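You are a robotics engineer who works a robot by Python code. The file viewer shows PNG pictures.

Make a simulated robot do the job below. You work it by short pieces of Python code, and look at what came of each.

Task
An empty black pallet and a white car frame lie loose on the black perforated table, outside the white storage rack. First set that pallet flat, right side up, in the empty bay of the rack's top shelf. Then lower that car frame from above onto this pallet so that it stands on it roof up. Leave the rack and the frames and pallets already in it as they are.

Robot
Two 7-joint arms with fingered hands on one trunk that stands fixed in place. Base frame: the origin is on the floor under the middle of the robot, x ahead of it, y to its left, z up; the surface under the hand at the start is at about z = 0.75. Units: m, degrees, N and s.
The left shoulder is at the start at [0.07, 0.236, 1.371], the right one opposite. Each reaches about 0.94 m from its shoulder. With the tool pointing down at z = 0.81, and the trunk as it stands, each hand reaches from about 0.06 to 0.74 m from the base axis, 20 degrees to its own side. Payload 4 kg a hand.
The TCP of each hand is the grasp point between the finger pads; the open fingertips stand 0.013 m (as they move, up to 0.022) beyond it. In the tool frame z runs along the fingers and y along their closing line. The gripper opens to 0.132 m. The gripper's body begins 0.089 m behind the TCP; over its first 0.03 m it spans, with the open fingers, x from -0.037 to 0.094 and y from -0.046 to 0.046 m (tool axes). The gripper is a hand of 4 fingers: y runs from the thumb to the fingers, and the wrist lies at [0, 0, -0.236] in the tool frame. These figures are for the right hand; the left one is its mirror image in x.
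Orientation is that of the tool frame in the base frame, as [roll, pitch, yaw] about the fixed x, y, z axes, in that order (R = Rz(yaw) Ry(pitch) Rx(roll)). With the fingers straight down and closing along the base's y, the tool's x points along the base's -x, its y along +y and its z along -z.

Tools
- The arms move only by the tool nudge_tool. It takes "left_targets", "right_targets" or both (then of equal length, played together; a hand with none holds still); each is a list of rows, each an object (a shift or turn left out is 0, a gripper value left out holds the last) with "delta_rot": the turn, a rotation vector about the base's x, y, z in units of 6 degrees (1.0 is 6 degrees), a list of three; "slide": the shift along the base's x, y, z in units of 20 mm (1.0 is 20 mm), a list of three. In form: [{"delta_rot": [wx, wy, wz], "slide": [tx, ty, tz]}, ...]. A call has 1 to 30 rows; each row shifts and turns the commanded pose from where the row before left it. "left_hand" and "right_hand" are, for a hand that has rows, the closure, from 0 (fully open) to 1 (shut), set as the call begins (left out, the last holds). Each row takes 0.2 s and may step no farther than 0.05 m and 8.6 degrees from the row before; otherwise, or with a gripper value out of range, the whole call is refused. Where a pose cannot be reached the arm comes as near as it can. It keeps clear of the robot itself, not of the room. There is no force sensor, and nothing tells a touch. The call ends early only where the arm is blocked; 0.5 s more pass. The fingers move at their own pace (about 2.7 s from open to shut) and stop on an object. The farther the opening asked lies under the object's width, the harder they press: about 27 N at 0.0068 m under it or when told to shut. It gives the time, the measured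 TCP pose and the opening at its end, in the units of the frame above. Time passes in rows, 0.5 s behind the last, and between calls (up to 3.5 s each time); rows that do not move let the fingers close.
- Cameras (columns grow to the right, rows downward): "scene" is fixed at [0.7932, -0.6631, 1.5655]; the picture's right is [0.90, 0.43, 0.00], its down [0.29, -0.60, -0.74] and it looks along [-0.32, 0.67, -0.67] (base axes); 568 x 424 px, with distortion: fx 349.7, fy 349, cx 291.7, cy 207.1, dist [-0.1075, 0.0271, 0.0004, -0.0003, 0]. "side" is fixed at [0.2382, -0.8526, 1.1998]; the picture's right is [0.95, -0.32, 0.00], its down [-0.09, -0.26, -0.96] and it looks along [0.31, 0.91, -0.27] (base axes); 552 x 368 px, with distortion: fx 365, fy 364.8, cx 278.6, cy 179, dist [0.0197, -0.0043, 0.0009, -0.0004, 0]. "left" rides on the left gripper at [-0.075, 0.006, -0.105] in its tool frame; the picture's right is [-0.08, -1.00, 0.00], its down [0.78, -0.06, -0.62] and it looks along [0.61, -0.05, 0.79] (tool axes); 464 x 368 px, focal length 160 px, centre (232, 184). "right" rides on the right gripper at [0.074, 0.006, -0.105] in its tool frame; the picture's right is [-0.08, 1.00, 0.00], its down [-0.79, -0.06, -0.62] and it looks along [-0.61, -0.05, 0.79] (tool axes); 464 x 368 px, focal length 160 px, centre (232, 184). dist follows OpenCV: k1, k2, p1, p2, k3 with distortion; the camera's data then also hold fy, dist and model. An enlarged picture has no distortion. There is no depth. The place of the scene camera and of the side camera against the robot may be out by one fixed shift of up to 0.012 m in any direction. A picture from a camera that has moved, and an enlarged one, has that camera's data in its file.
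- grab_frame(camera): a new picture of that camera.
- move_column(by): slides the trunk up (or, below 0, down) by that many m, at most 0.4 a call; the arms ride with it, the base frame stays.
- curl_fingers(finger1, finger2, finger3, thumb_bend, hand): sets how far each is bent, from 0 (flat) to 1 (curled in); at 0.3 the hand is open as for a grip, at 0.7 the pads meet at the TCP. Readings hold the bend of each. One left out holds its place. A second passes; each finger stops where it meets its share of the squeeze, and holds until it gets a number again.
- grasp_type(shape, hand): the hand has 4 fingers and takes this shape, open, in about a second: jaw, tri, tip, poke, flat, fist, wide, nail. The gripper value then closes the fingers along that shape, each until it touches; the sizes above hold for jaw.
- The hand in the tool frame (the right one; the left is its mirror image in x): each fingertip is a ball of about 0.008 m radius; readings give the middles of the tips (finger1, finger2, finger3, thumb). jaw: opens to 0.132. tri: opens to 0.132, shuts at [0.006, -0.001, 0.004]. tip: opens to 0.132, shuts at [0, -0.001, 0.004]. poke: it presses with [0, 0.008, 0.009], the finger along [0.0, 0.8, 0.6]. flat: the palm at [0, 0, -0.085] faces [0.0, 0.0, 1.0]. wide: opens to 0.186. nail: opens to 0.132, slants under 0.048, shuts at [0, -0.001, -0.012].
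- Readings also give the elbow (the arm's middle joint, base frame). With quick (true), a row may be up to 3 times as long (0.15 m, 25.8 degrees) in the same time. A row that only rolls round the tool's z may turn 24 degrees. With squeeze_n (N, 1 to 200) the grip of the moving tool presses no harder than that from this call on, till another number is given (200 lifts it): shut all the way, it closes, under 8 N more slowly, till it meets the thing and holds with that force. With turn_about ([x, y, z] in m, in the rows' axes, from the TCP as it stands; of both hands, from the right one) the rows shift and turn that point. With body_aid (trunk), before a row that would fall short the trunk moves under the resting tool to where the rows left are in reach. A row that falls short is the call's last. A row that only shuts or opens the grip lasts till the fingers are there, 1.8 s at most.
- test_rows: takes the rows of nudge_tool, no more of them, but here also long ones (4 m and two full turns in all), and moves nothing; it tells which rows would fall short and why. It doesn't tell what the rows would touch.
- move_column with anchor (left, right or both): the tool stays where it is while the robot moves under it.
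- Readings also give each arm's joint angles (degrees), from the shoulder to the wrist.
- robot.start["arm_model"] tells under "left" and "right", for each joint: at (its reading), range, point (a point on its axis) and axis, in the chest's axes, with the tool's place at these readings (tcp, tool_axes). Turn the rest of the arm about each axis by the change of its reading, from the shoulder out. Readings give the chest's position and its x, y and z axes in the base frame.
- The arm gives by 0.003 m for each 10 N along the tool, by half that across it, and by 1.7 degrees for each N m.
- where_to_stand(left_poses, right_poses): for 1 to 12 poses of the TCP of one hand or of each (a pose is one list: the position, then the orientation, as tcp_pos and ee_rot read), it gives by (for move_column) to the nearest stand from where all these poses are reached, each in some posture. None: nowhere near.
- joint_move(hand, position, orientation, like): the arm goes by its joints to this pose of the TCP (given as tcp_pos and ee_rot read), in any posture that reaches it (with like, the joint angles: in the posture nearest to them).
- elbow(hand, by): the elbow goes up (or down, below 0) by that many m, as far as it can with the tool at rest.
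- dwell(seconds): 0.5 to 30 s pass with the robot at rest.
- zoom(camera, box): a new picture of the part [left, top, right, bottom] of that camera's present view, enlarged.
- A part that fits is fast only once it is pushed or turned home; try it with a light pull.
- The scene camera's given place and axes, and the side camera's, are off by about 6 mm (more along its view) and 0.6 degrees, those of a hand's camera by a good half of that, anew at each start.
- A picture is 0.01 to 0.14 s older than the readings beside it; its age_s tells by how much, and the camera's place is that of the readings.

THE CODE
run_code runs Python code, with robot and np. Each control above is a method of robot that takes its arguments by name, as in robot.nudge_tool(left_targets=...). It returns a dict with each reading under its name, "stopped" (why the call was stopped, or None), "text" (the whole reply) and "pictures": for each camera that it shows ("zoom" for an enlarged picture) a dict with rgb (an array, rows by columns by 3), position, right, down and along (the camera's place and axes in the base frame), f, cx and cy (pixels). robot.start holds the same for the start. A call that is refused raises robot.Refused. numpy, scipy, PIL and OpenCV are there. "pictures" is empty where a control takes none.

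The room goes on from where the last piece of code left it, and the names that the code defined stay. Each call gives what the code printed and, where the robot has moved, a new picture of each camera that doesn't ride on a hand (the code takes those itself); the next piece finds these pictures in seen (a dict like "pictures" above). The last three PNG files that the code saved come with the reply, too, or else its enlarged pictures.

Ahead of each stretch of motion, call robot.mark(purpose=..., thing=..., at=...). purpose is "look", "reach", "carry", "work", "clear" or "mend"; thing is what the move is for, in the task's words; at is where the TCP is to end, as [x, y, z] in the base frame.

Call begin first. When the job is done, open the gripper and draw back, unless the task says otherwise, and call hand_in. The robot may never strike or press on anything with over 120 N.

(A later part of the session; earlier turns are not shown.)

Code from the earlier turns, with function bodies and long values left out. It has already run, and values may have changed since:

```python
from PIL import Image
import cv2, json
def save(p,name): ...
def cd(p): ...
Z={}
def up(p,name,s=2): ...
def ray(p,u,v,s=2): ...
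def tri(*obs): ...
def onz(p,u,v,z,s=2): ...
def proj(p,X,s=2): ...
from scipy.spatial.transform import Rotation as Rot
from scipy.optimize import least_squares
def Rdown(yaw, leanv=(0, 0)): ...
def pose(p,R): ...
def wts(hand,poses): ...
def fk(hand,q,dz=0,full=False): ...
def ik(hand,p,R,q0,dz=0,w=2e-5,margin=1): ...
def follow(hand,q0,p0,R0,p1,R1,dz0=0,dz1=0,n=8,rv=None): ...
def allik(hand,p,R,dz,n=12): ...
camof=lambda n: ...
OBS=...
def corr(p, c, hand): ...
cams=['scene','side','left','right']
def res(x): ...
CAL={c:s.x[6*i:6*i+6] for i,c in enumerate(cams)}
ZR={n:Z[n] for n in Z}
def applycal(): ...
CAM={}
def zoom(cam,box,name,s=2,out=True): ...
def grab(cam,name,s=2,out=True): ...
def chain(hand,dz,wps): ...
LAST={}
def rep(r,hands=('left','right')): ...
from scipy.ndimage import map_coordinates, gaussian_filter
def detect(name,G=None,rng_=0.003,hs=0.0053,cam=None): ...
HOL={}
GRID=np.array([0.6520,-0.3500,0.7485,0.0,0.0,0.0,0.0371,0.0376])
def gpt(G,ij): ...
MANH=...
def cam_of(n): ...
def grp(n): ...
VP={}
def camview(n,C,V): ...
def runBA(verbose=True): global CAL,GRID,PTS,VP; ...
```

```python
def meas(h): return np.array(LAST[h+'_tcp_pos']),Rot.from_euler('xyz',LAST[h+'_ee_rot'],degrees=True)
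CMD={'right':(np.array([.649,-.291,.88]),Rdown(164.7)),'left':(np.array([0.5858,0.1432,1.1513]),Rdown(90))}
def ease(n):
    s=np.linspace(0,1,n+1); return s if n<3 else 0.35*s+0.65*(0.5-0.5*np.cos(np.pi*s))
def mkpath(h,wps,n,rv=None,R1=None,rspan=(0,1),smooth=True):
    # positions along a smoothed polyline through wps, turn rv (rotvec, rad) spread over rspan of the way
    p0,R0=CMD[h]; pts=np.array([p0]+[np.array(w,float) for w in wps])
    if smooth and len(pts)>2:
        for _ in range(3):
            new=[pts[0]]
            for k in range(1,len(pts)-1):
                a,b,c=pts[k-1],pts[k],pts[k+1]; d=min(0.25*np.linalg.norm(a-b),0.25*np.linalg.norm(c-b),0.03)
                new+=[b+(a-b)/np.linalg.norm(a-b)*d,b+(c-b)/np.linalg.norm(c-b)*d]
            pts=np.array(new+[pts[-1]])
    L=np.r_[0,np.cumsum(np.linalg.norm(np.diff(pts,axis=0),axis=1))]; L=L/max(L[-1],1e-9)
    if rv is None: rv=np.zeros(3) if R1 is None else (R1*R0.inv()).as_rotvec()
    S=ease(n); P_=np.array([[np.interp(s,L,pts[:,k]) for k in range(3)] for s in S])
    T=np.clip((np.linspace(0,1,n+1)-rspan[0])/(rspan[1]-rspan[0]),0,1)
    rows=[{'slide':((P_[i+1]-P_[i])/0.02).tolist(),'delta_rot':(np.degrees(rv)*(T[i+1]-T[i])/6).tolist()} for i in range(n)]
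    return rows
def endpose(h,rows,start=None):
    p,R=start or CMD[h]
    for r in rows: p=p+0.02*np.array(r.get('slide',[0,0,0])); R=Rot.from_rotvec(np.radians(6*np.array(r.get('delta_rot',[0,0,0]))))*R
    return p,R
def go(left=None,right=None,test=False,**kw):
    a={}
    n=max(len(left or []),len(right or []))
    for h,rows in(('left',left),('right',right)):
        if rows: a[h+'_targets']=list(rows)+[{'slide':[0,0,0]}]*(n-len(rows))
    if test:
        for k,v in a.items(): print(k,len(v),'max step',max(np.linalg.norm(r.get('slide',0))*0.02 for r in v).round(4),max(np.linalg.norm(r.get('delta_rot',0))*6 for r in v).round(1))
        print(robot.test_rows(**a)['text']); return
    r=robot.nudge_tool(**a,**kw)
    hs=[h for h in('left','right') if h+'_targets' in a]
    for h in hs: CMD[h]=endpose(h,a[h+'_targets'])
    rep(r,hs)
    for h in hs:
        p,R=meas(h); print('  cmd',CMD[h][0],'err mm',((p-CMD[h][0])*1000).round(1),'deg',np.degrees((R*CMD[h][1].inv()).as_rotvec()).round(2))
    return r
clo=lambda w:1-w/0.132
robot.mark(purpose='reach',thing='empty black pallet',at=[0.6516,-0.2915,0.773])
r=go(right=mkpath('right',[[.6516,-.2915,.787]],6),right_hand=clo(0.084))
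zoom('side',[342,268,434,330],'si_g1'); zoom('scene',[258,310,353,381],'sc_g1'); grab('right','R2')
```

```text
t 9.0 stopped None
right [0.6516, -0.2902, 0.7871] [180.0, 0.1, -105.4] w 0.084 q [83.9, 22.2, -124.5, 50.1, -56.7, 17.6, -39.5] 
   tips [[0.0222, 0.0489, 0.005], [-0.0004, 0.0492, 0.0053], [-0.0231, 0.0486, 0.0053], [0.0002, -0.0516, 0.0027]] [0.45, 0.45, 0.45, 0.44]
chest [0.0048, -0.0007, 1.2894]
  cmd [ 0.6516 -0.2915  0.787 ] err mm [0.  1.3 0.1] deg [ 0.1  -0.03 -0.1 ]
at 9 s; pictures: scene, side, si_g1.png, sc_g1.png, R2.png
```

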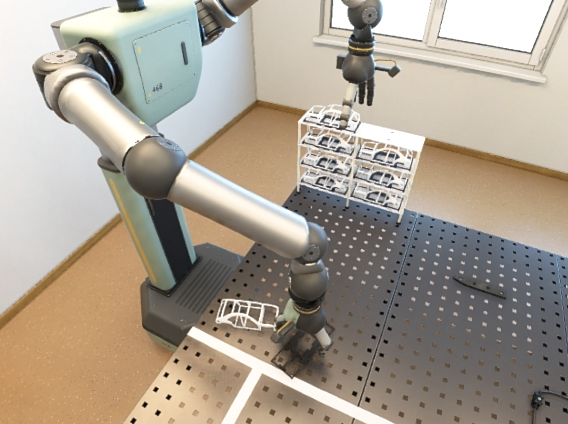

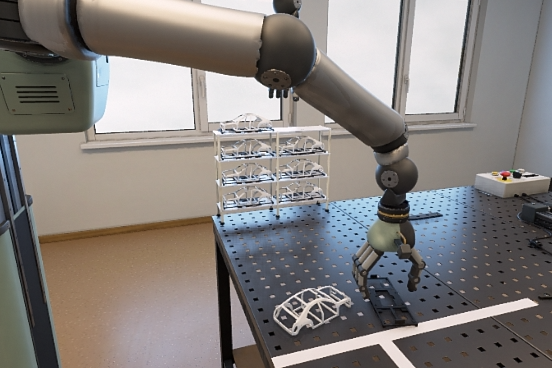

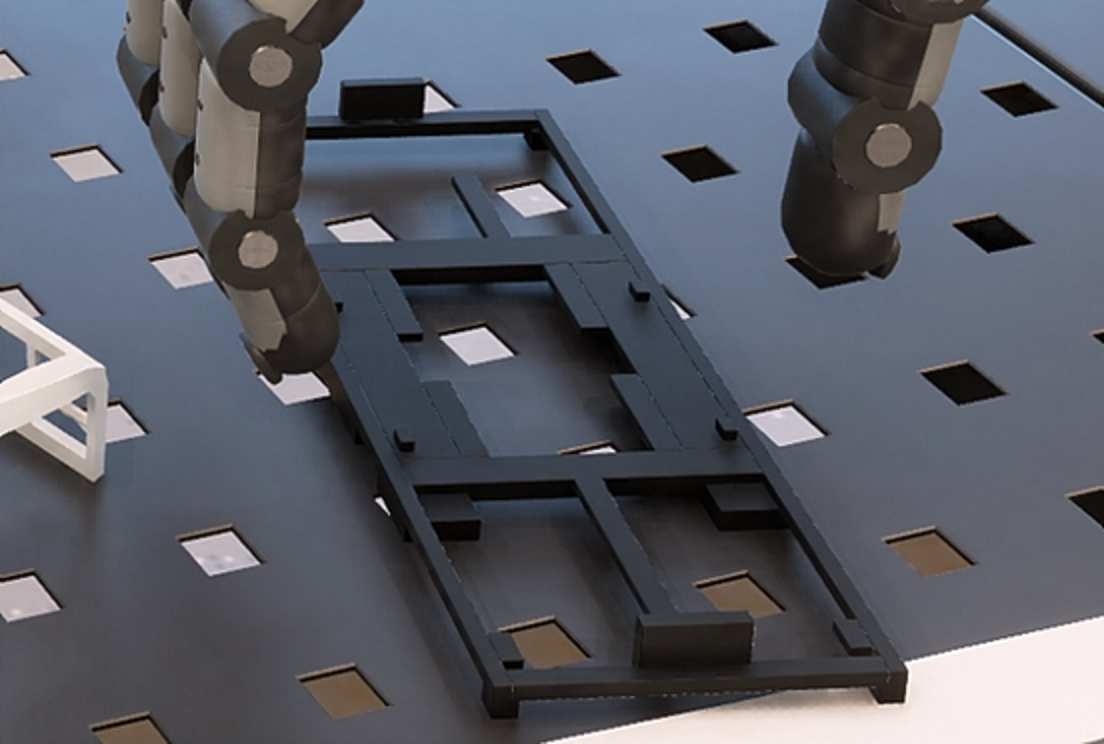

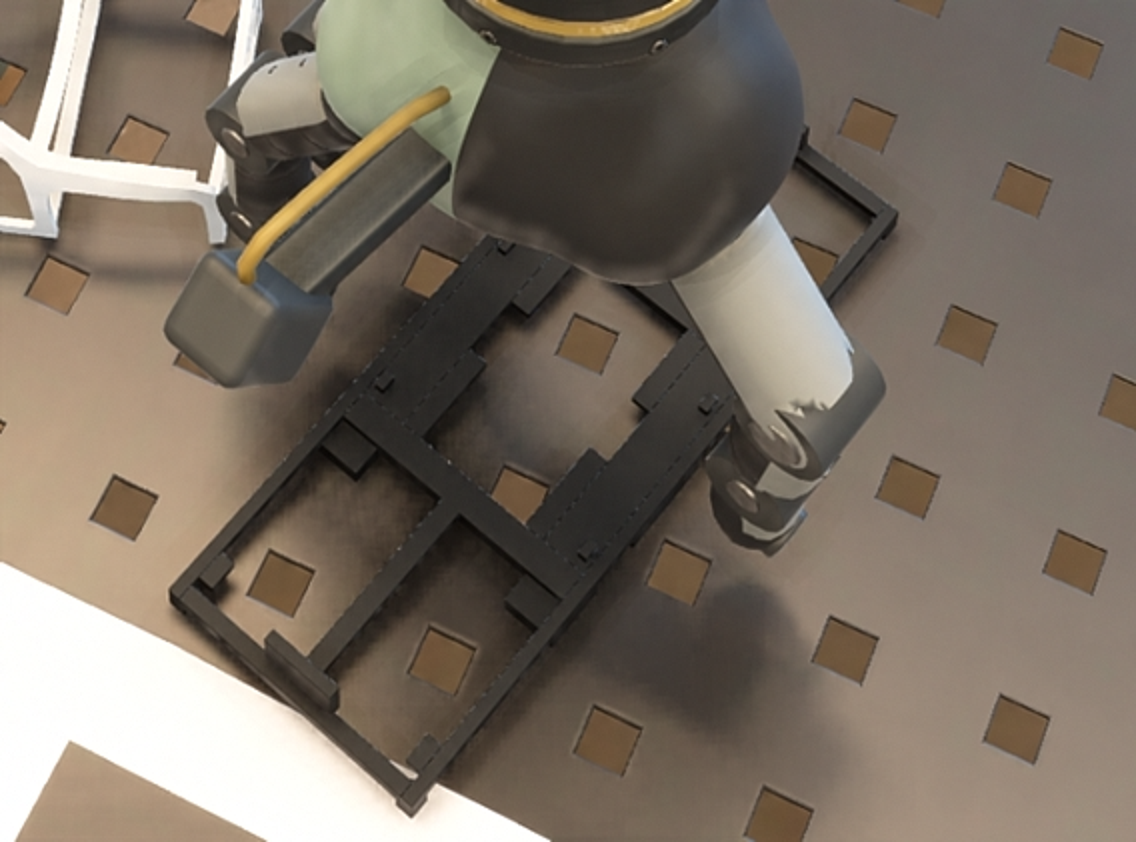

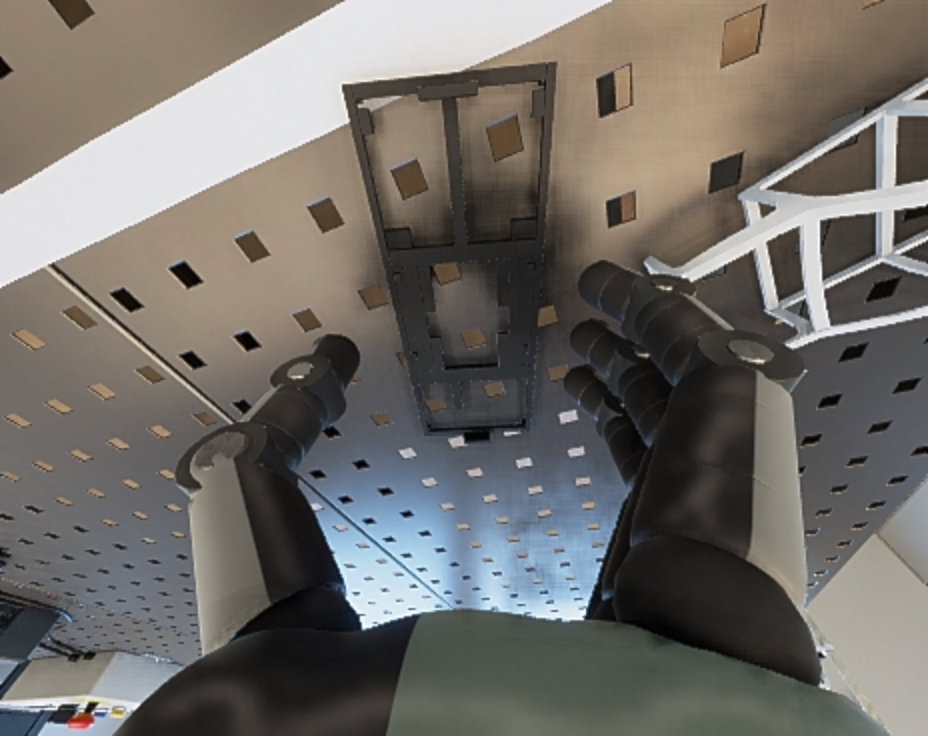

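```python
from PIL import ImageDraw
def tipsW(h):
    p,R=meas(h); return p+R.apply(np.array(LAST[h+'_fingertips']))
def overlay(name,out,balls=(),lines=(),pts=(),s=2,crop=None,k=1):
    p=Z[name]; im=Image.fromarray(np.asarray(p['rgb']).astype(np.uint8)); S=s*k; im=im.resize((im.width*S,im.height*S),Image.BICUBIC); d=ImageDraw.Draw(im)
    for c,r_ in balls:
        v=c-p['position'];v/=np.linalg.norm(v); a=np.cross(v,[0.3,0.1,1]);a/=np.linalg.norm(a);b=np.cross(v,a); t=np.linspace(0,2*np.pi,40)[:,None]
        d.line([tuple(x) for x in proj(p,c+r_*(a*np.cos(t)+b*np.sin(t)),S)],fill=(0,255,0))
    for l in lines: d.line([tuple(x) for x in proj(p,np.array(l),S)],fill=(255,0,0))
    for x in pts:
        u,v=proj(p,x,S); d.line([(u-5,v),(u+5,v)],fill=(255,0,255)); d.line([(u,v-5),(u,v+5)],fill=(255,0,255))
    if crop: im=im.crop([c*k for c in crop])
    im.save(out+'.png')
T=tipsW('right'); print(T)
zoom('right',[140,100,330,215],'R2_b',out=False); zoom('right',[150,20,330,140],'R2_a',out=False)
for n in('R2_a','R2_b'): HOL[n]=detect(n); print(len(HOL[n]),HOL[n][:,6:]*1000)
pl=[[PTS[k] for k in('FL','FR','RR','RL','FL')]]
overlay('si_g1','o1',[(t,0.008) for t in T],pl); overlay('sc_g1','o2',[(t,0.008) for t in T],pl); overlay('R2_b','o3',[(t,0.008) for t in T],pl)
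```

```text
[[ 0.5986 -0.2986  0.7821]
 [ 0.6043 -0.2767  0.7818]
 [ 0.6109 -0.255   0.7818]
 [ 0.7013 -0.3041  0.7844]]
1 [[-0.6668  0.0582]]
2 [[-0.086   0.0054]
 [ 0.4377  0.5292]]
at 9 s; pictures: o1.png, o2.png, o3.png
```

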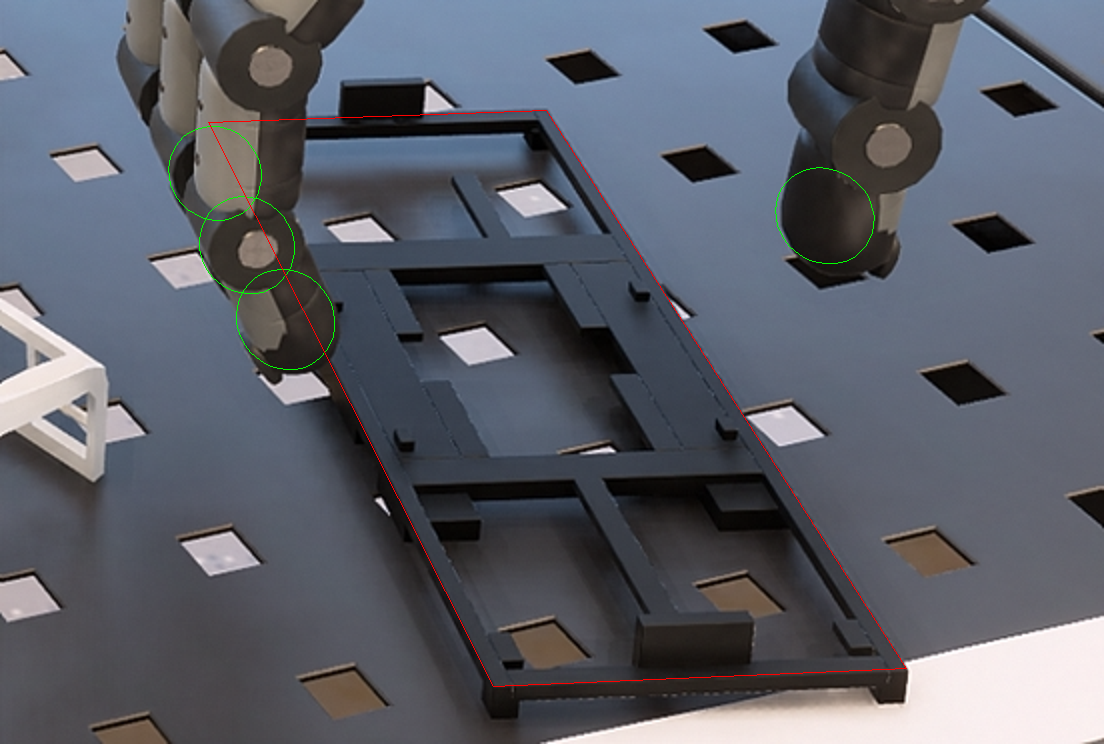

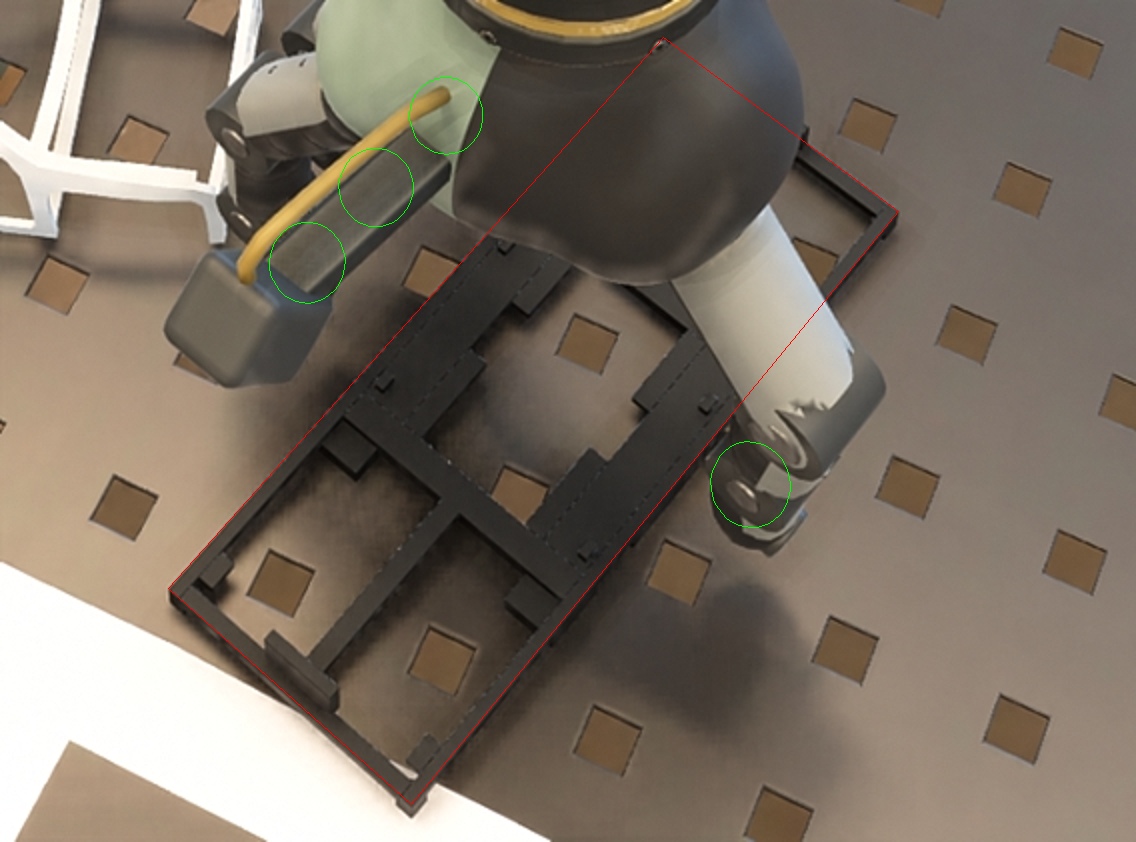

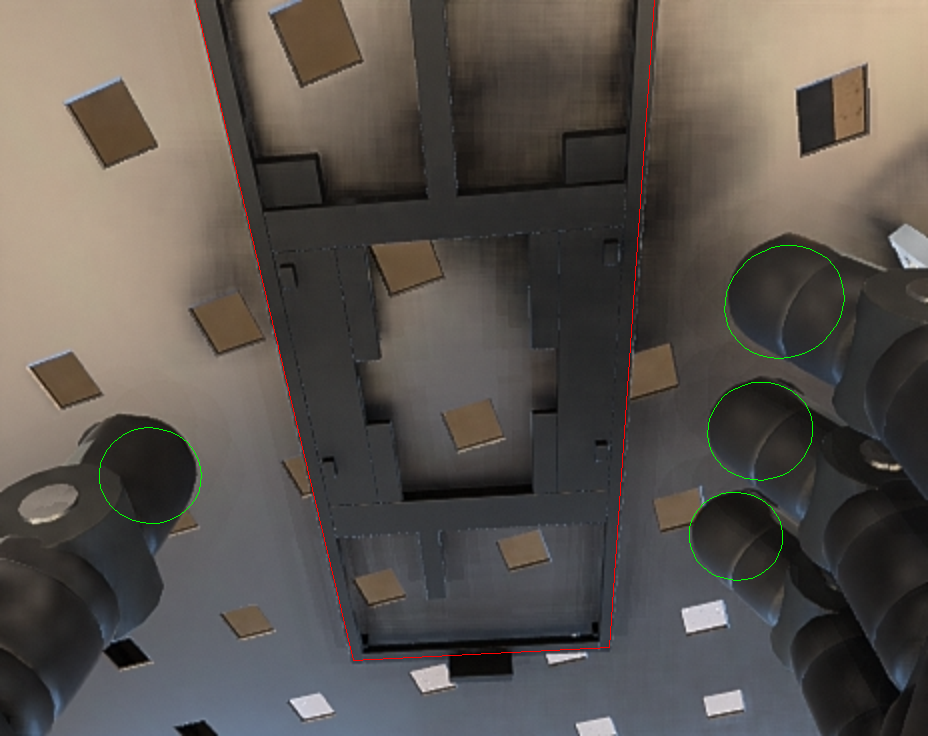

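```python
for n in('si_g1','R2_b'):
    p=Z[n]; a=np.asarray(p['rgb']).astype(float); a=255*(np.clip(a/140,0,1))**0.7; im=Image.fromarray(a.astype(np.uint8))
    if n=='si_g1':
        A=im.crop((85,90,195,205)).resize((550,575),Image.BICUBIC); B_=im.crop((380,35,490,150)).resize((550,575),Image.BICUBIC)
        o=Image.new('RGB',(1100,575)); o.paste(A,(0,0)); o.paste(B_,(550,0)); o.save('o1.png')
zoom('left',[310,70,420,160],'L1_hand')
print(robot.start['text'][-600:])
```

```text
-77.6, 36.4, -121.0]
left_elbow: [0.3485, 0.3214, 1.5619]
right_tcp_pos: [0.3904, -0.287, 1.2565]
right_ee_rot: [179.9, 0.0, 180.0]
right_width: 0.1319
right_shape: jaw
right_bend: [0.3, 0.3, 0.3, 0.3]
right_fingertips: [[0.0229, 0.074, 0.0053], [0.0001, 0.0743, 0.0059], [-0.0226, 0.0735, 0.0054], [0.0003, -0.0751, 0.0037]]
right_joint angles: [-7.3, 141.9, 23.8, 130.7, -56.0, 42.4, 69.4]
right_elbow: [0.1326, -0.441, 1.6458]
trunk travel left (down, up): [-0.85, 0.09]
chest position: [0.0052, -0.0008, 1.3704]
chest axes: [[1.0, -0.0004, -0.0032], [0.0004, 1.0, 0.0006], [0.0032, -0.0006, 1.0]]
at 9 s; pictures: o1.png, L1_hand.png
```

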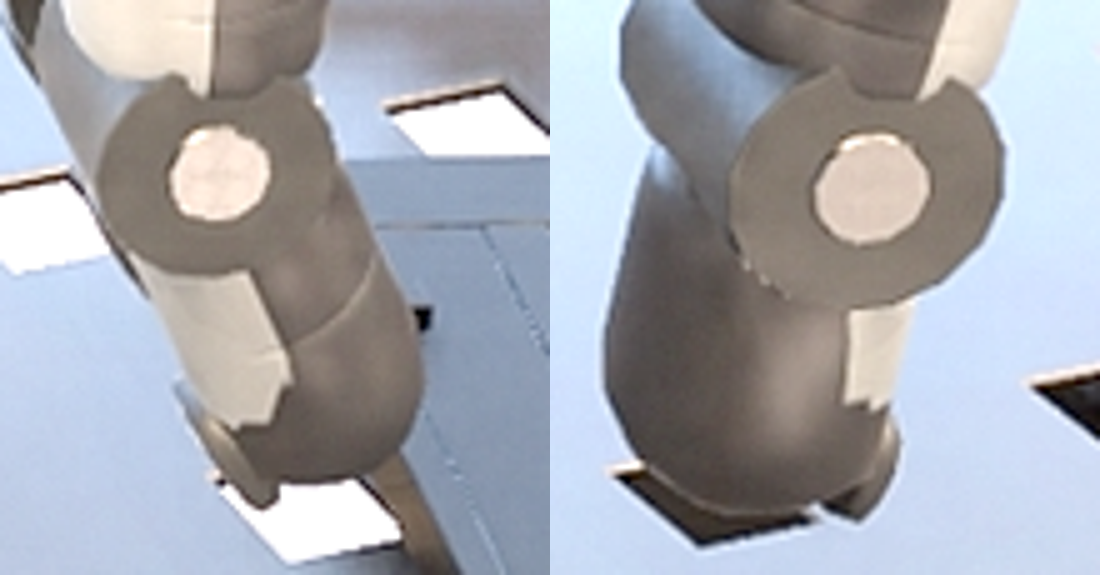

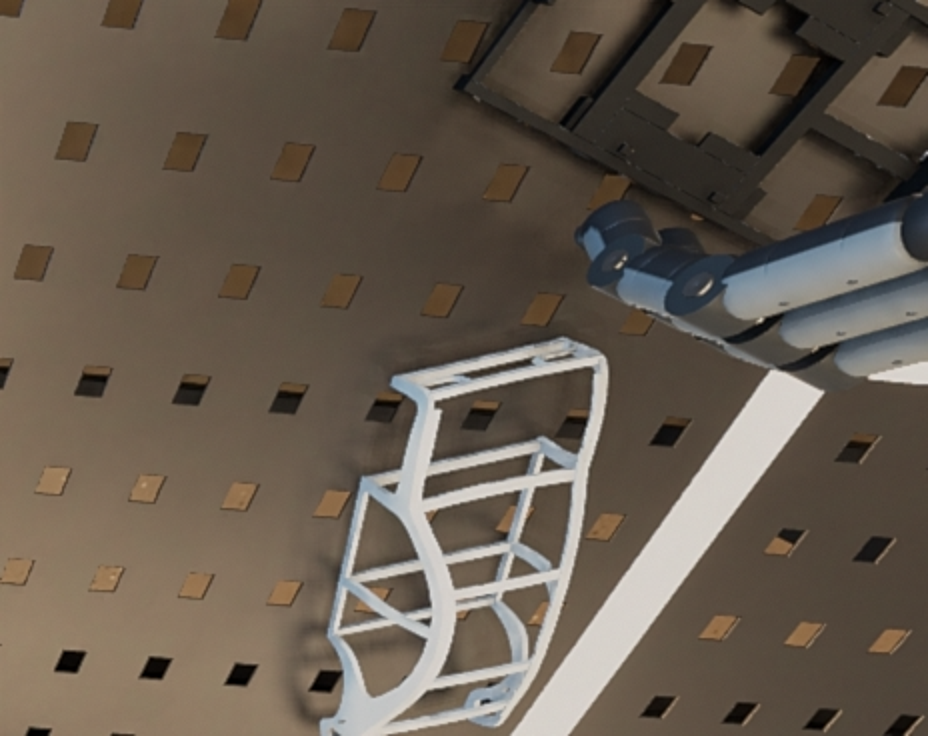

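```python
axp=np.array([np.cos(np.radians(74.7)),np.sin(np.radians(74.7)),0])
r=go(right=mkpath('right',[[.6512,-.2920,.7636]],4,rv=axp*np.radians(0.7)))
print(tipsW('right'))
r=go(right=[{'slide':[0,0,0]}],right_hand=1.0,squeeze_n=10)
print(tipsW('right'))
zoom('side',[342,268,434,330],'si_g2'); zoom('right',[140,100,330,235],'R3_b')
```

```text
t 10.3 stopped None
right [0.6524, -0.2897, 0.7637] [179.2, 0.0, -105.3] w 0.0834 q [80.7, 19.5, -125.6, 44.0, -55.3, 20.2, -40.9] 
   tips [[0.0233, 0.0503, 0.0053], [-0.0004, 0.0493, 0.006], [-0.0229, 0.0493, 0.0051], [0.0002, -0.0516, 0.0027]] [0.45, 0.45, 0.45, 0.45]
chest [0.0045, -0.0005, 1.2895]
  cmd [ 0.6512 -0.292   0.7636] err mm [1.2 2.3 0.1] deg [0.03 0.1  0.  ]
[[ 0.5977 -0.2989  0.7591]
 [ 0.6049 -0.2763  0.7584]
 [ 0.6108 -0.2546  0.7593]
 [ 0.7021 -0.3035  0.7603]]
t 11.0 stopped None
right [0.6525, -0.2896, 0.7638] [179.2, 0.0, -105.4] w 0.0748 q [80.7, 19.5, -125.6, 44.1, -55.3, 20.2, -40.9] 
   tips [[0.0244, 0.0445, 0.0049], [0.0003, 0.0436, 0.0053], [-0.0226, 0.0435, 0.0049], [-0.0002, -0.0481, 0.0027]] [0.48, 0.48, 0.48, 0.46]
chest [0.0047, -0.0004, 1.2894]
  cmd [ 0.6512 -0.292   0.7636] err mm [1.3 2.4 0.2] deg [ 0.03  0.1  -0.1 ]
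[[ 0.6031 -0.3013  0.7595]
 [ 0.6103 -0.2783  0.7591]
 [ 0.6165 -0.2562  0.7595]
 [ 0.6989 -0.3022  0.7604]]
at 11 s; pictures: scene, side, si_g2.png, R3_b.png
```

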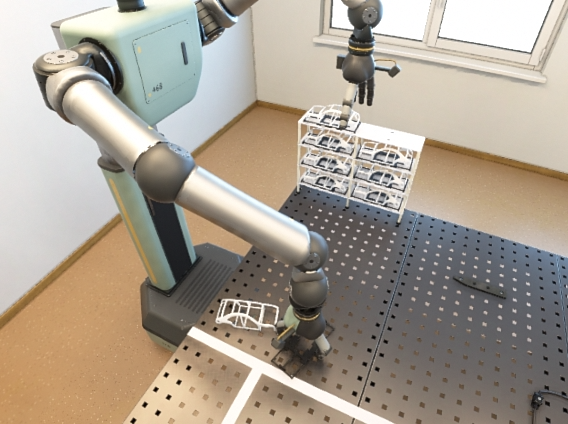

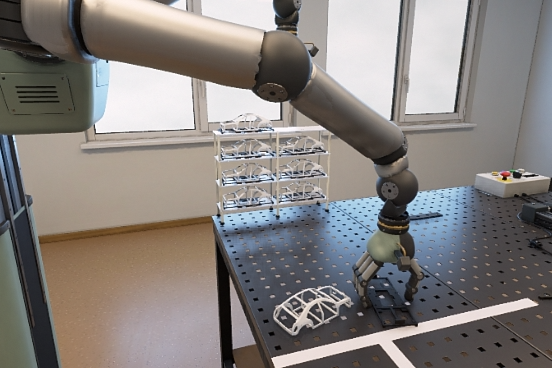

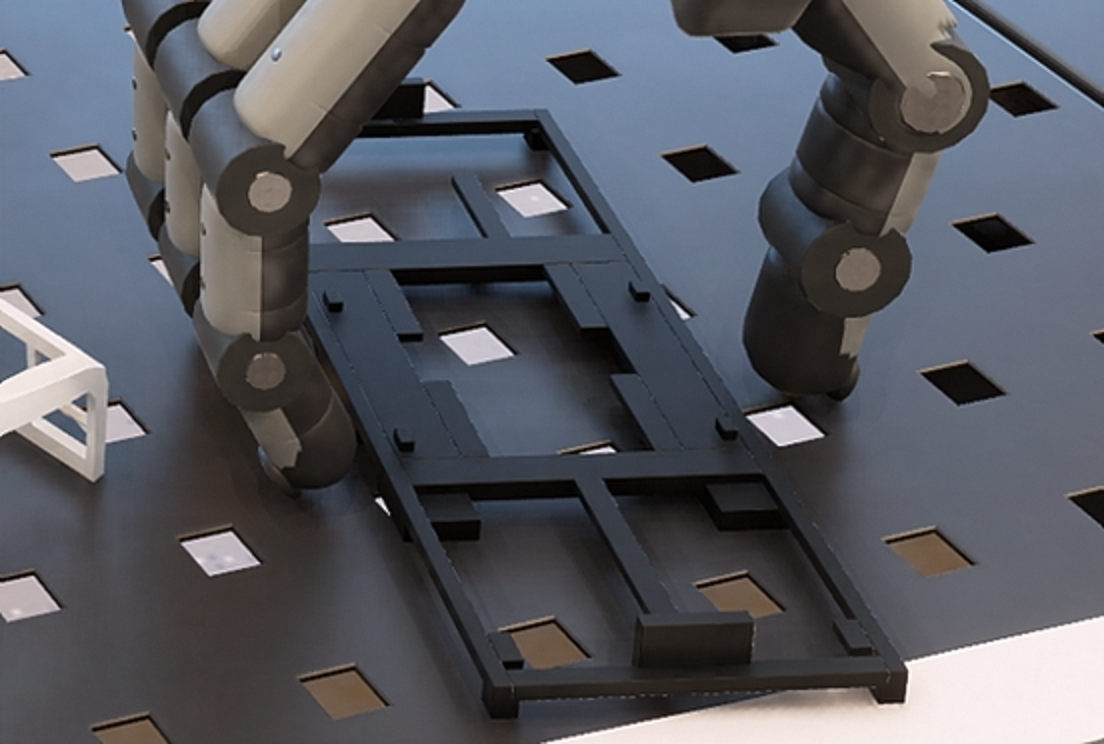

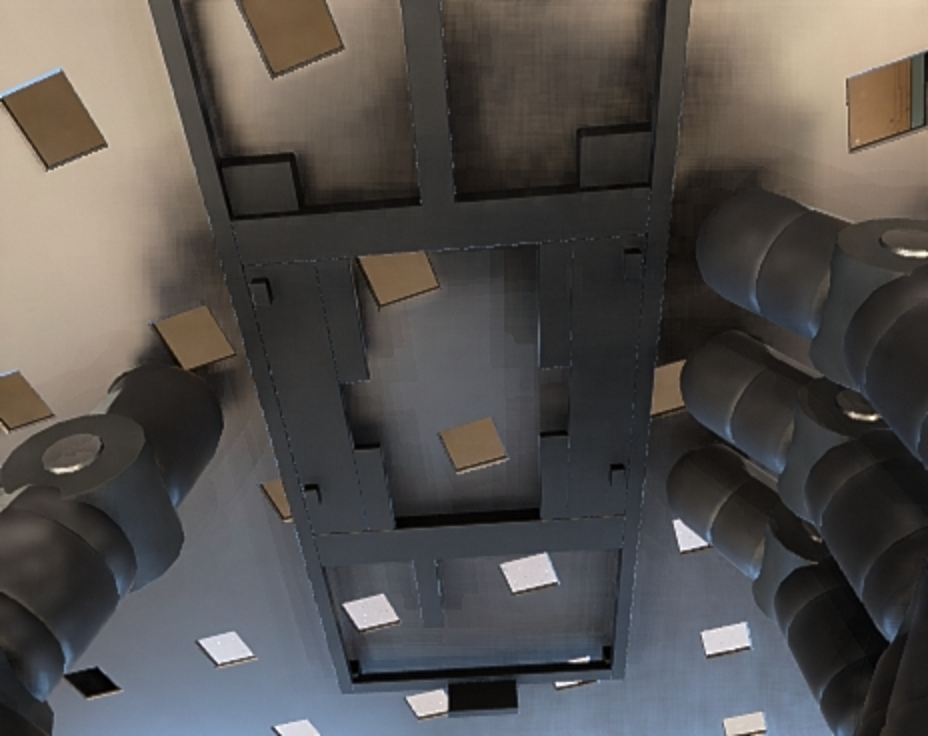

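```python
def now(hands=('left','right')):
    r=robot.grab_frame(camera='side'); 
    if 'right_tcp_pos' in r: rep(r,hands)
    else: print(r['text'])
    return r
r=now(('right',))
zoom('side',[342,268,434,330],'si_g2'); zoom('right',[140,100,330,235],'R3_b')
```

```text
taken
at 11 s; pictures: si_g2.png, R3_b.png
```

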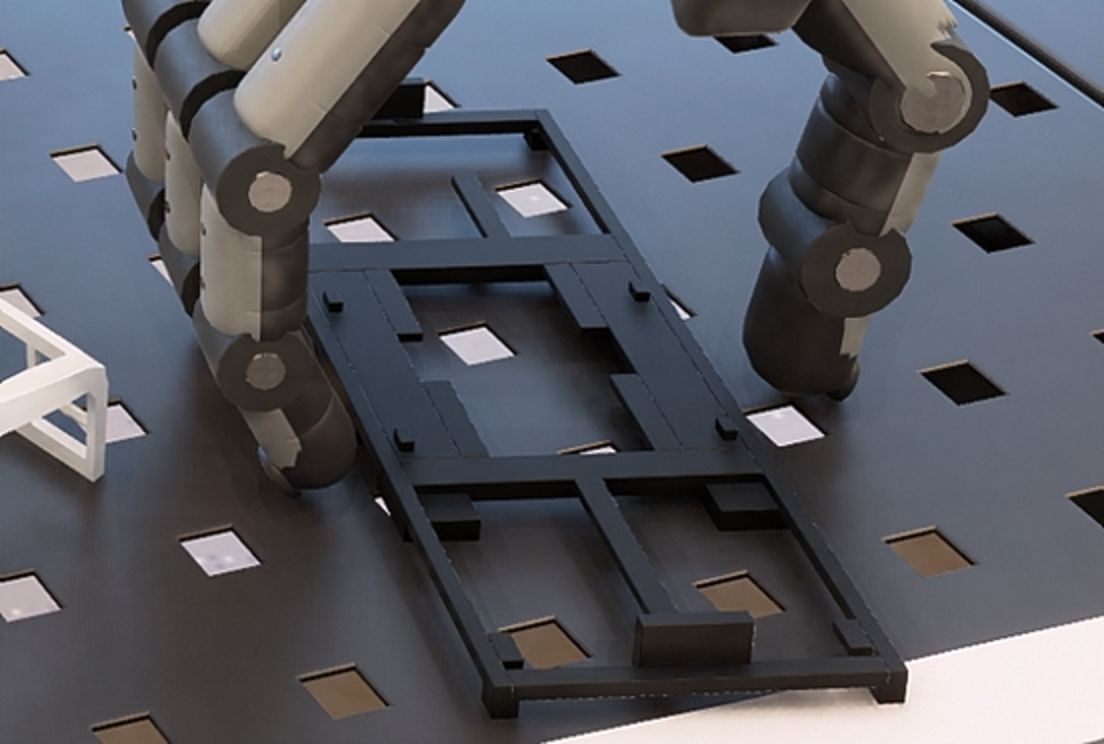

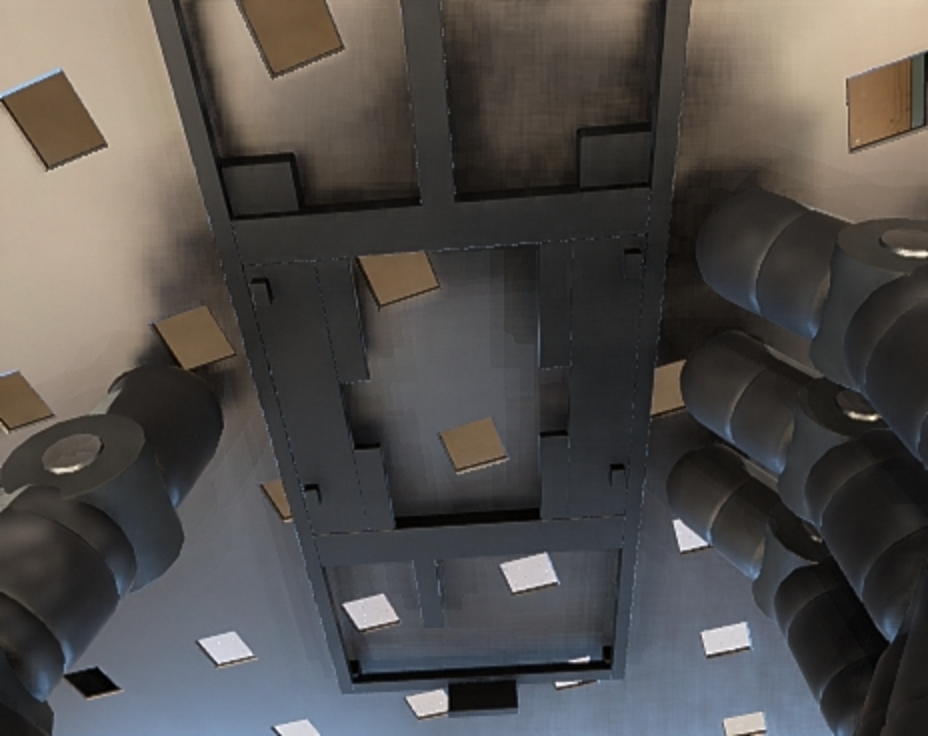

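```python
r=go(right=[{'slide':[0,0,0.0008/0.02]},{'slide':[0,0,0]}],right_hand=1.0,squeeze_n=10)
print(tipsW('right'))
zoom('side',[342,268,434,330],'si_g2'); zoom('right',[140,100,330,235],'R3_b')
```

```text
t 11.9 stopped None
right [0.652, -0.2917, 0.765] [179.2, 0.0, -105.3] w 0.0617 q [80.7, 19.5, -125.6, 44.1, -55.3, 20.2, -40.9] 
   tips [[0.0228, 0.0357, 0.0046], [0.0001, 0.0363, 0.0058], [-0.0226, 0.0355, 0.005], [-0.0005, -0.0445, 0.0036]] [0.53, 0.53, 0.53, 0.5]
chest [0.0044, -0.0003, 1.2894]
  cmd [ 0.6512 -0.292   0.7644] err mm [0.8 0.3 0.6] deg [0.03 0.1  0.  ]
[[ 0.6115 -0.3043  0.7609]
 [ 0.6169 -0.2822  0.7597]
 [ 0.6237 -0.2605  0.7605]
 [ 0.695  -0.3029  0.7608]]
at 12 s; pictures: scene, side, si_g2.png, R3_b.png
```

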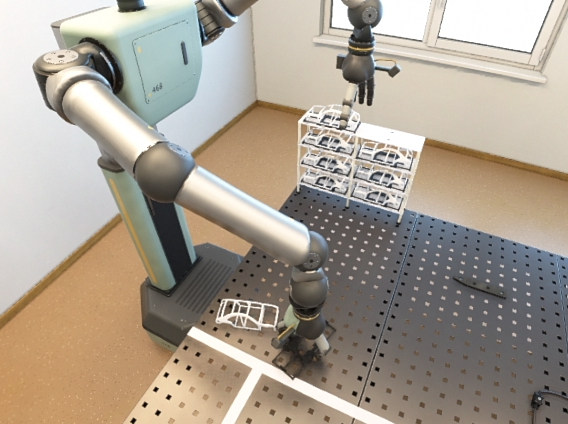

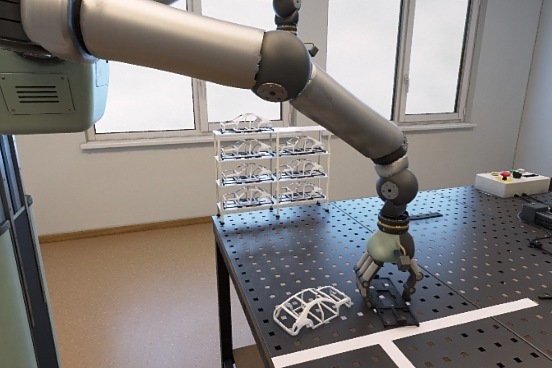

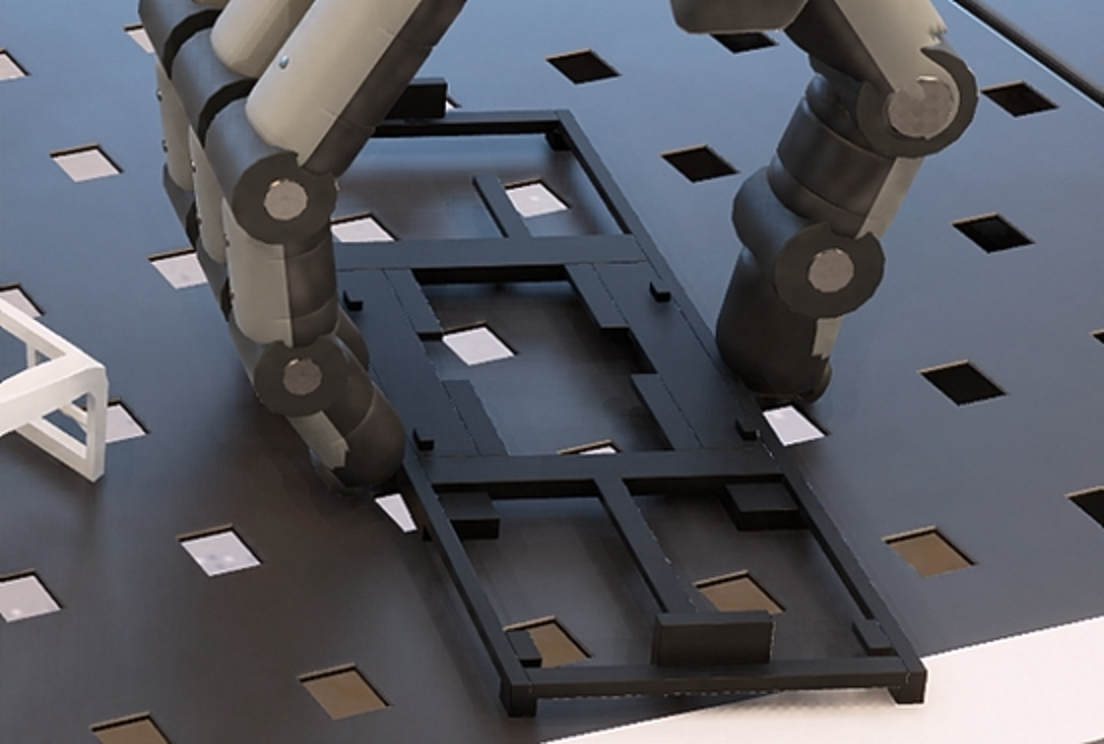

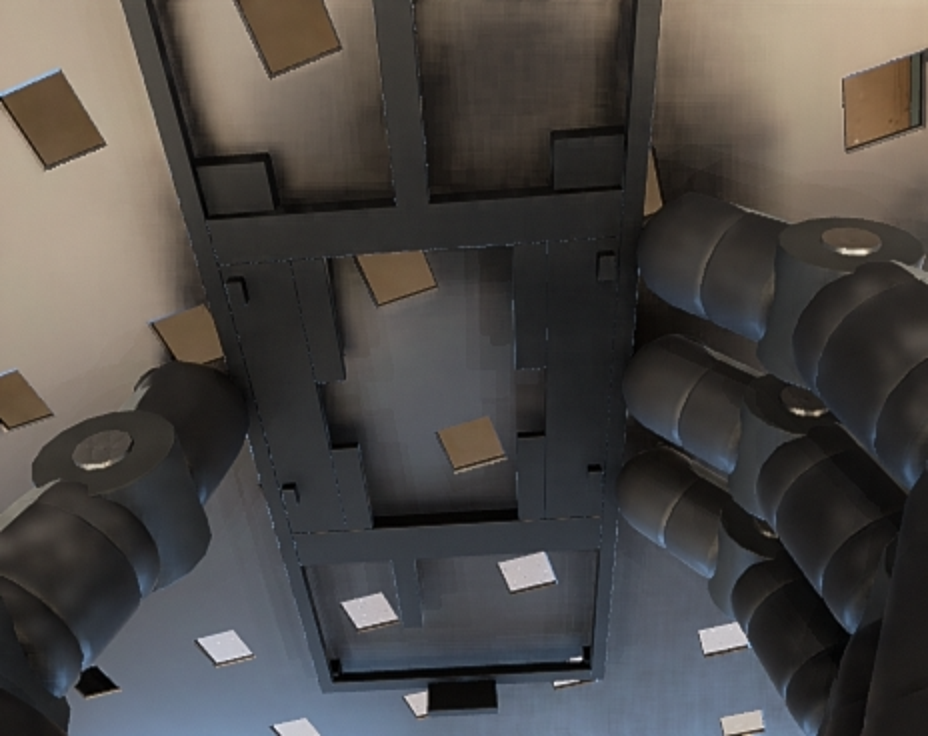

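```python
robot.mark(purpose='carry',thing='empty black pallet',at=[0.5625,0.0,0.765])
r=go(right=mkpath('right',[CMD['right'][0]+[0,0.002,0.028]],4))
zoom('side',[335,255,440,330],'si_g3'); zoom('right',[140,100,330,235],'R4_b')
```

```text
t 13.2 stopped None
right [0.6515, -0.2889, 0.7931] [179.2, 0.0, -105.4] w 0.0377 q [84.4, 22.1, -124.1, 50.0, -57.9, 18.3, -39.8] 
   tips [[0.023, 0.0265, 0.0058], [0.0003, 0.0252, 0.0051], [-0.0222, 0.0261, 0.0047], [0.0008, -0.0297, 0.0034]] [0.59, 0.59, 0.59, 0.58]
chest [0.005, -0.0005, 1.2894]
  cmd [ 0.6512 -0.29    0.7924] err mm [0.3 1.1 0.7] deg [ 0.03  0.1  -0.1 ]
at 14 s; pictures: scene, side, si_g3.png, R4_b.png
```

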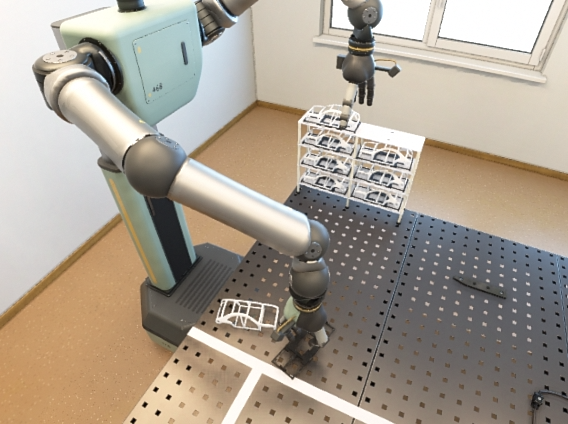

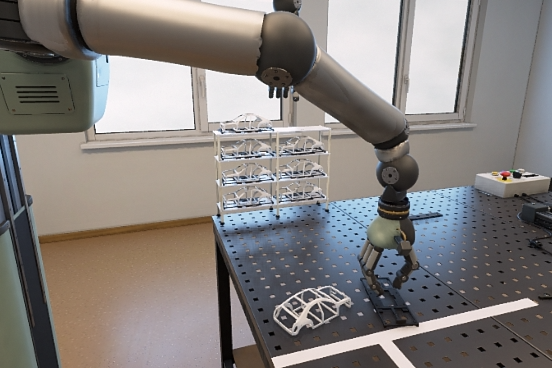

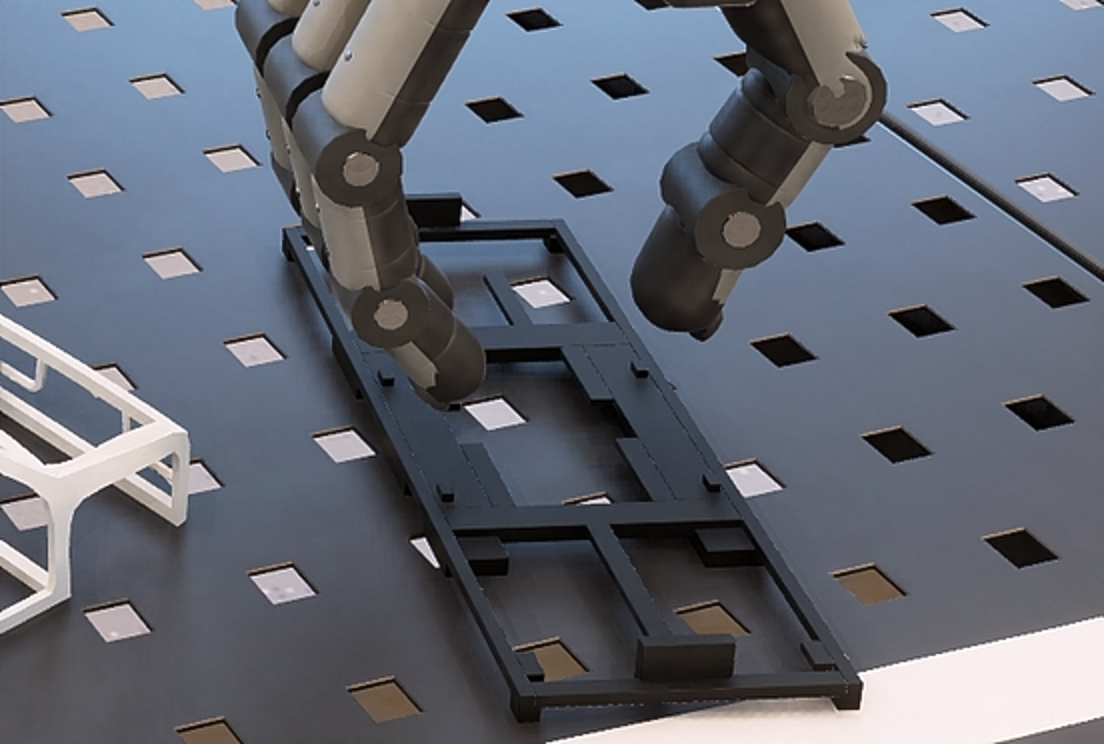

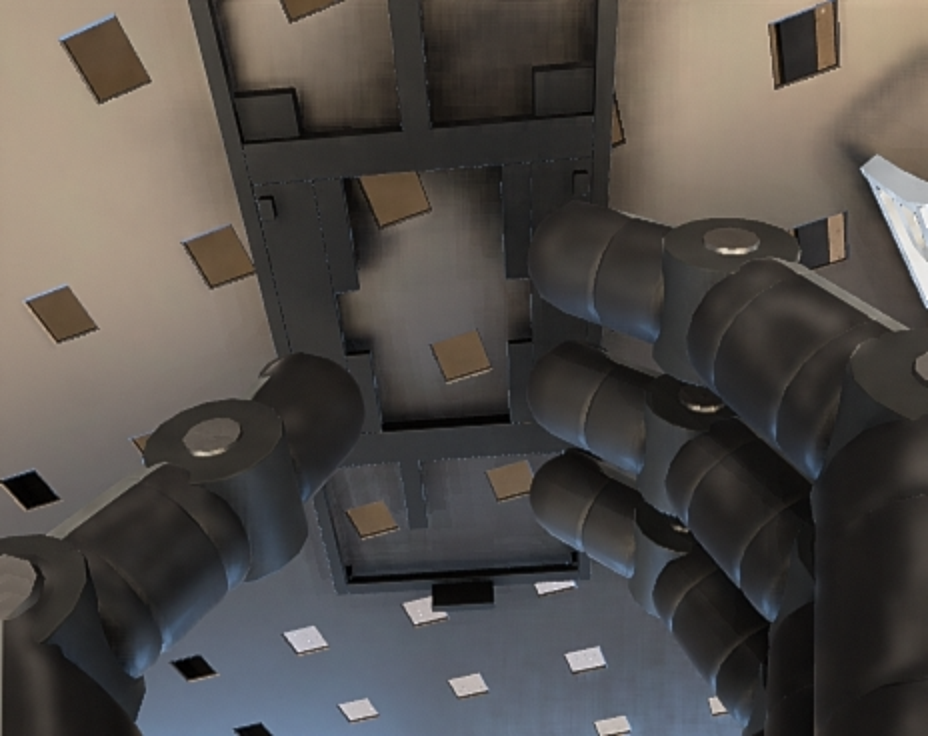

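```python
robot.mark(purpose='mend',thing='empty black pallet',at=[0.66,-0.26,0.755])
r=robot.grasp_type(shape='nail',hand='right'); rep(r,('right',))
r=go(right=[{'slide':[0,0,0]}]*9,right_hand=clo(0.024),squeeze_n=6)
zoom('side',[345,250,437,312],'si_n1'); zoom('right',[150,110,330,250],'R5_b'); zoom('left',[335,60,425,135],'L1_n')
```

```text
t 14.6 stopped None
right [0.6513, -0.2889, 0.7929] [179.2, 0.1, -105.5] w 0.1314 q [84.3, 22.1, -124.1, 50.0, -57.9, 18.4, -39.9] 
   tips [[0.0229, 0.0997, -0.009], [0.0003, 0.072, 0.0071], [-0.0227, 0.0943, -0.0071], [0.0001, -0.0719, 0.0056]] [0.04, 0.32, 0.09, 0.31]
chest [0.0049, -0.0006, 1.2894]
t 19.0 stopped None
right [0.6514, -0.289, 0.7929] [179.4, 0.0, -105.4] w 0.0249 q [84.3, 22.1, -124.1, 50.0, -57.9, 18.4, -39.9] 
   tips [[0.0229, 0.1029, -0.0122], [-0.0003, 0.0203, -0.0113], [-0.0233, 0.101, -0.0103], [-0.0006, -0.0222, -0.0124]] [0.0, 0.68, 0.02, 0.52]
chest [0.0049, -0.0006, 1.2894]
  cmd [ 0.6512 -0.29    0.7924] err mm [0.2 1.  0.5] deg [-0.03 -0.1  -0.1 ]
at 19 s; pictures: scene, side, si_n1.png, R5_b.png, L1_n.png
```

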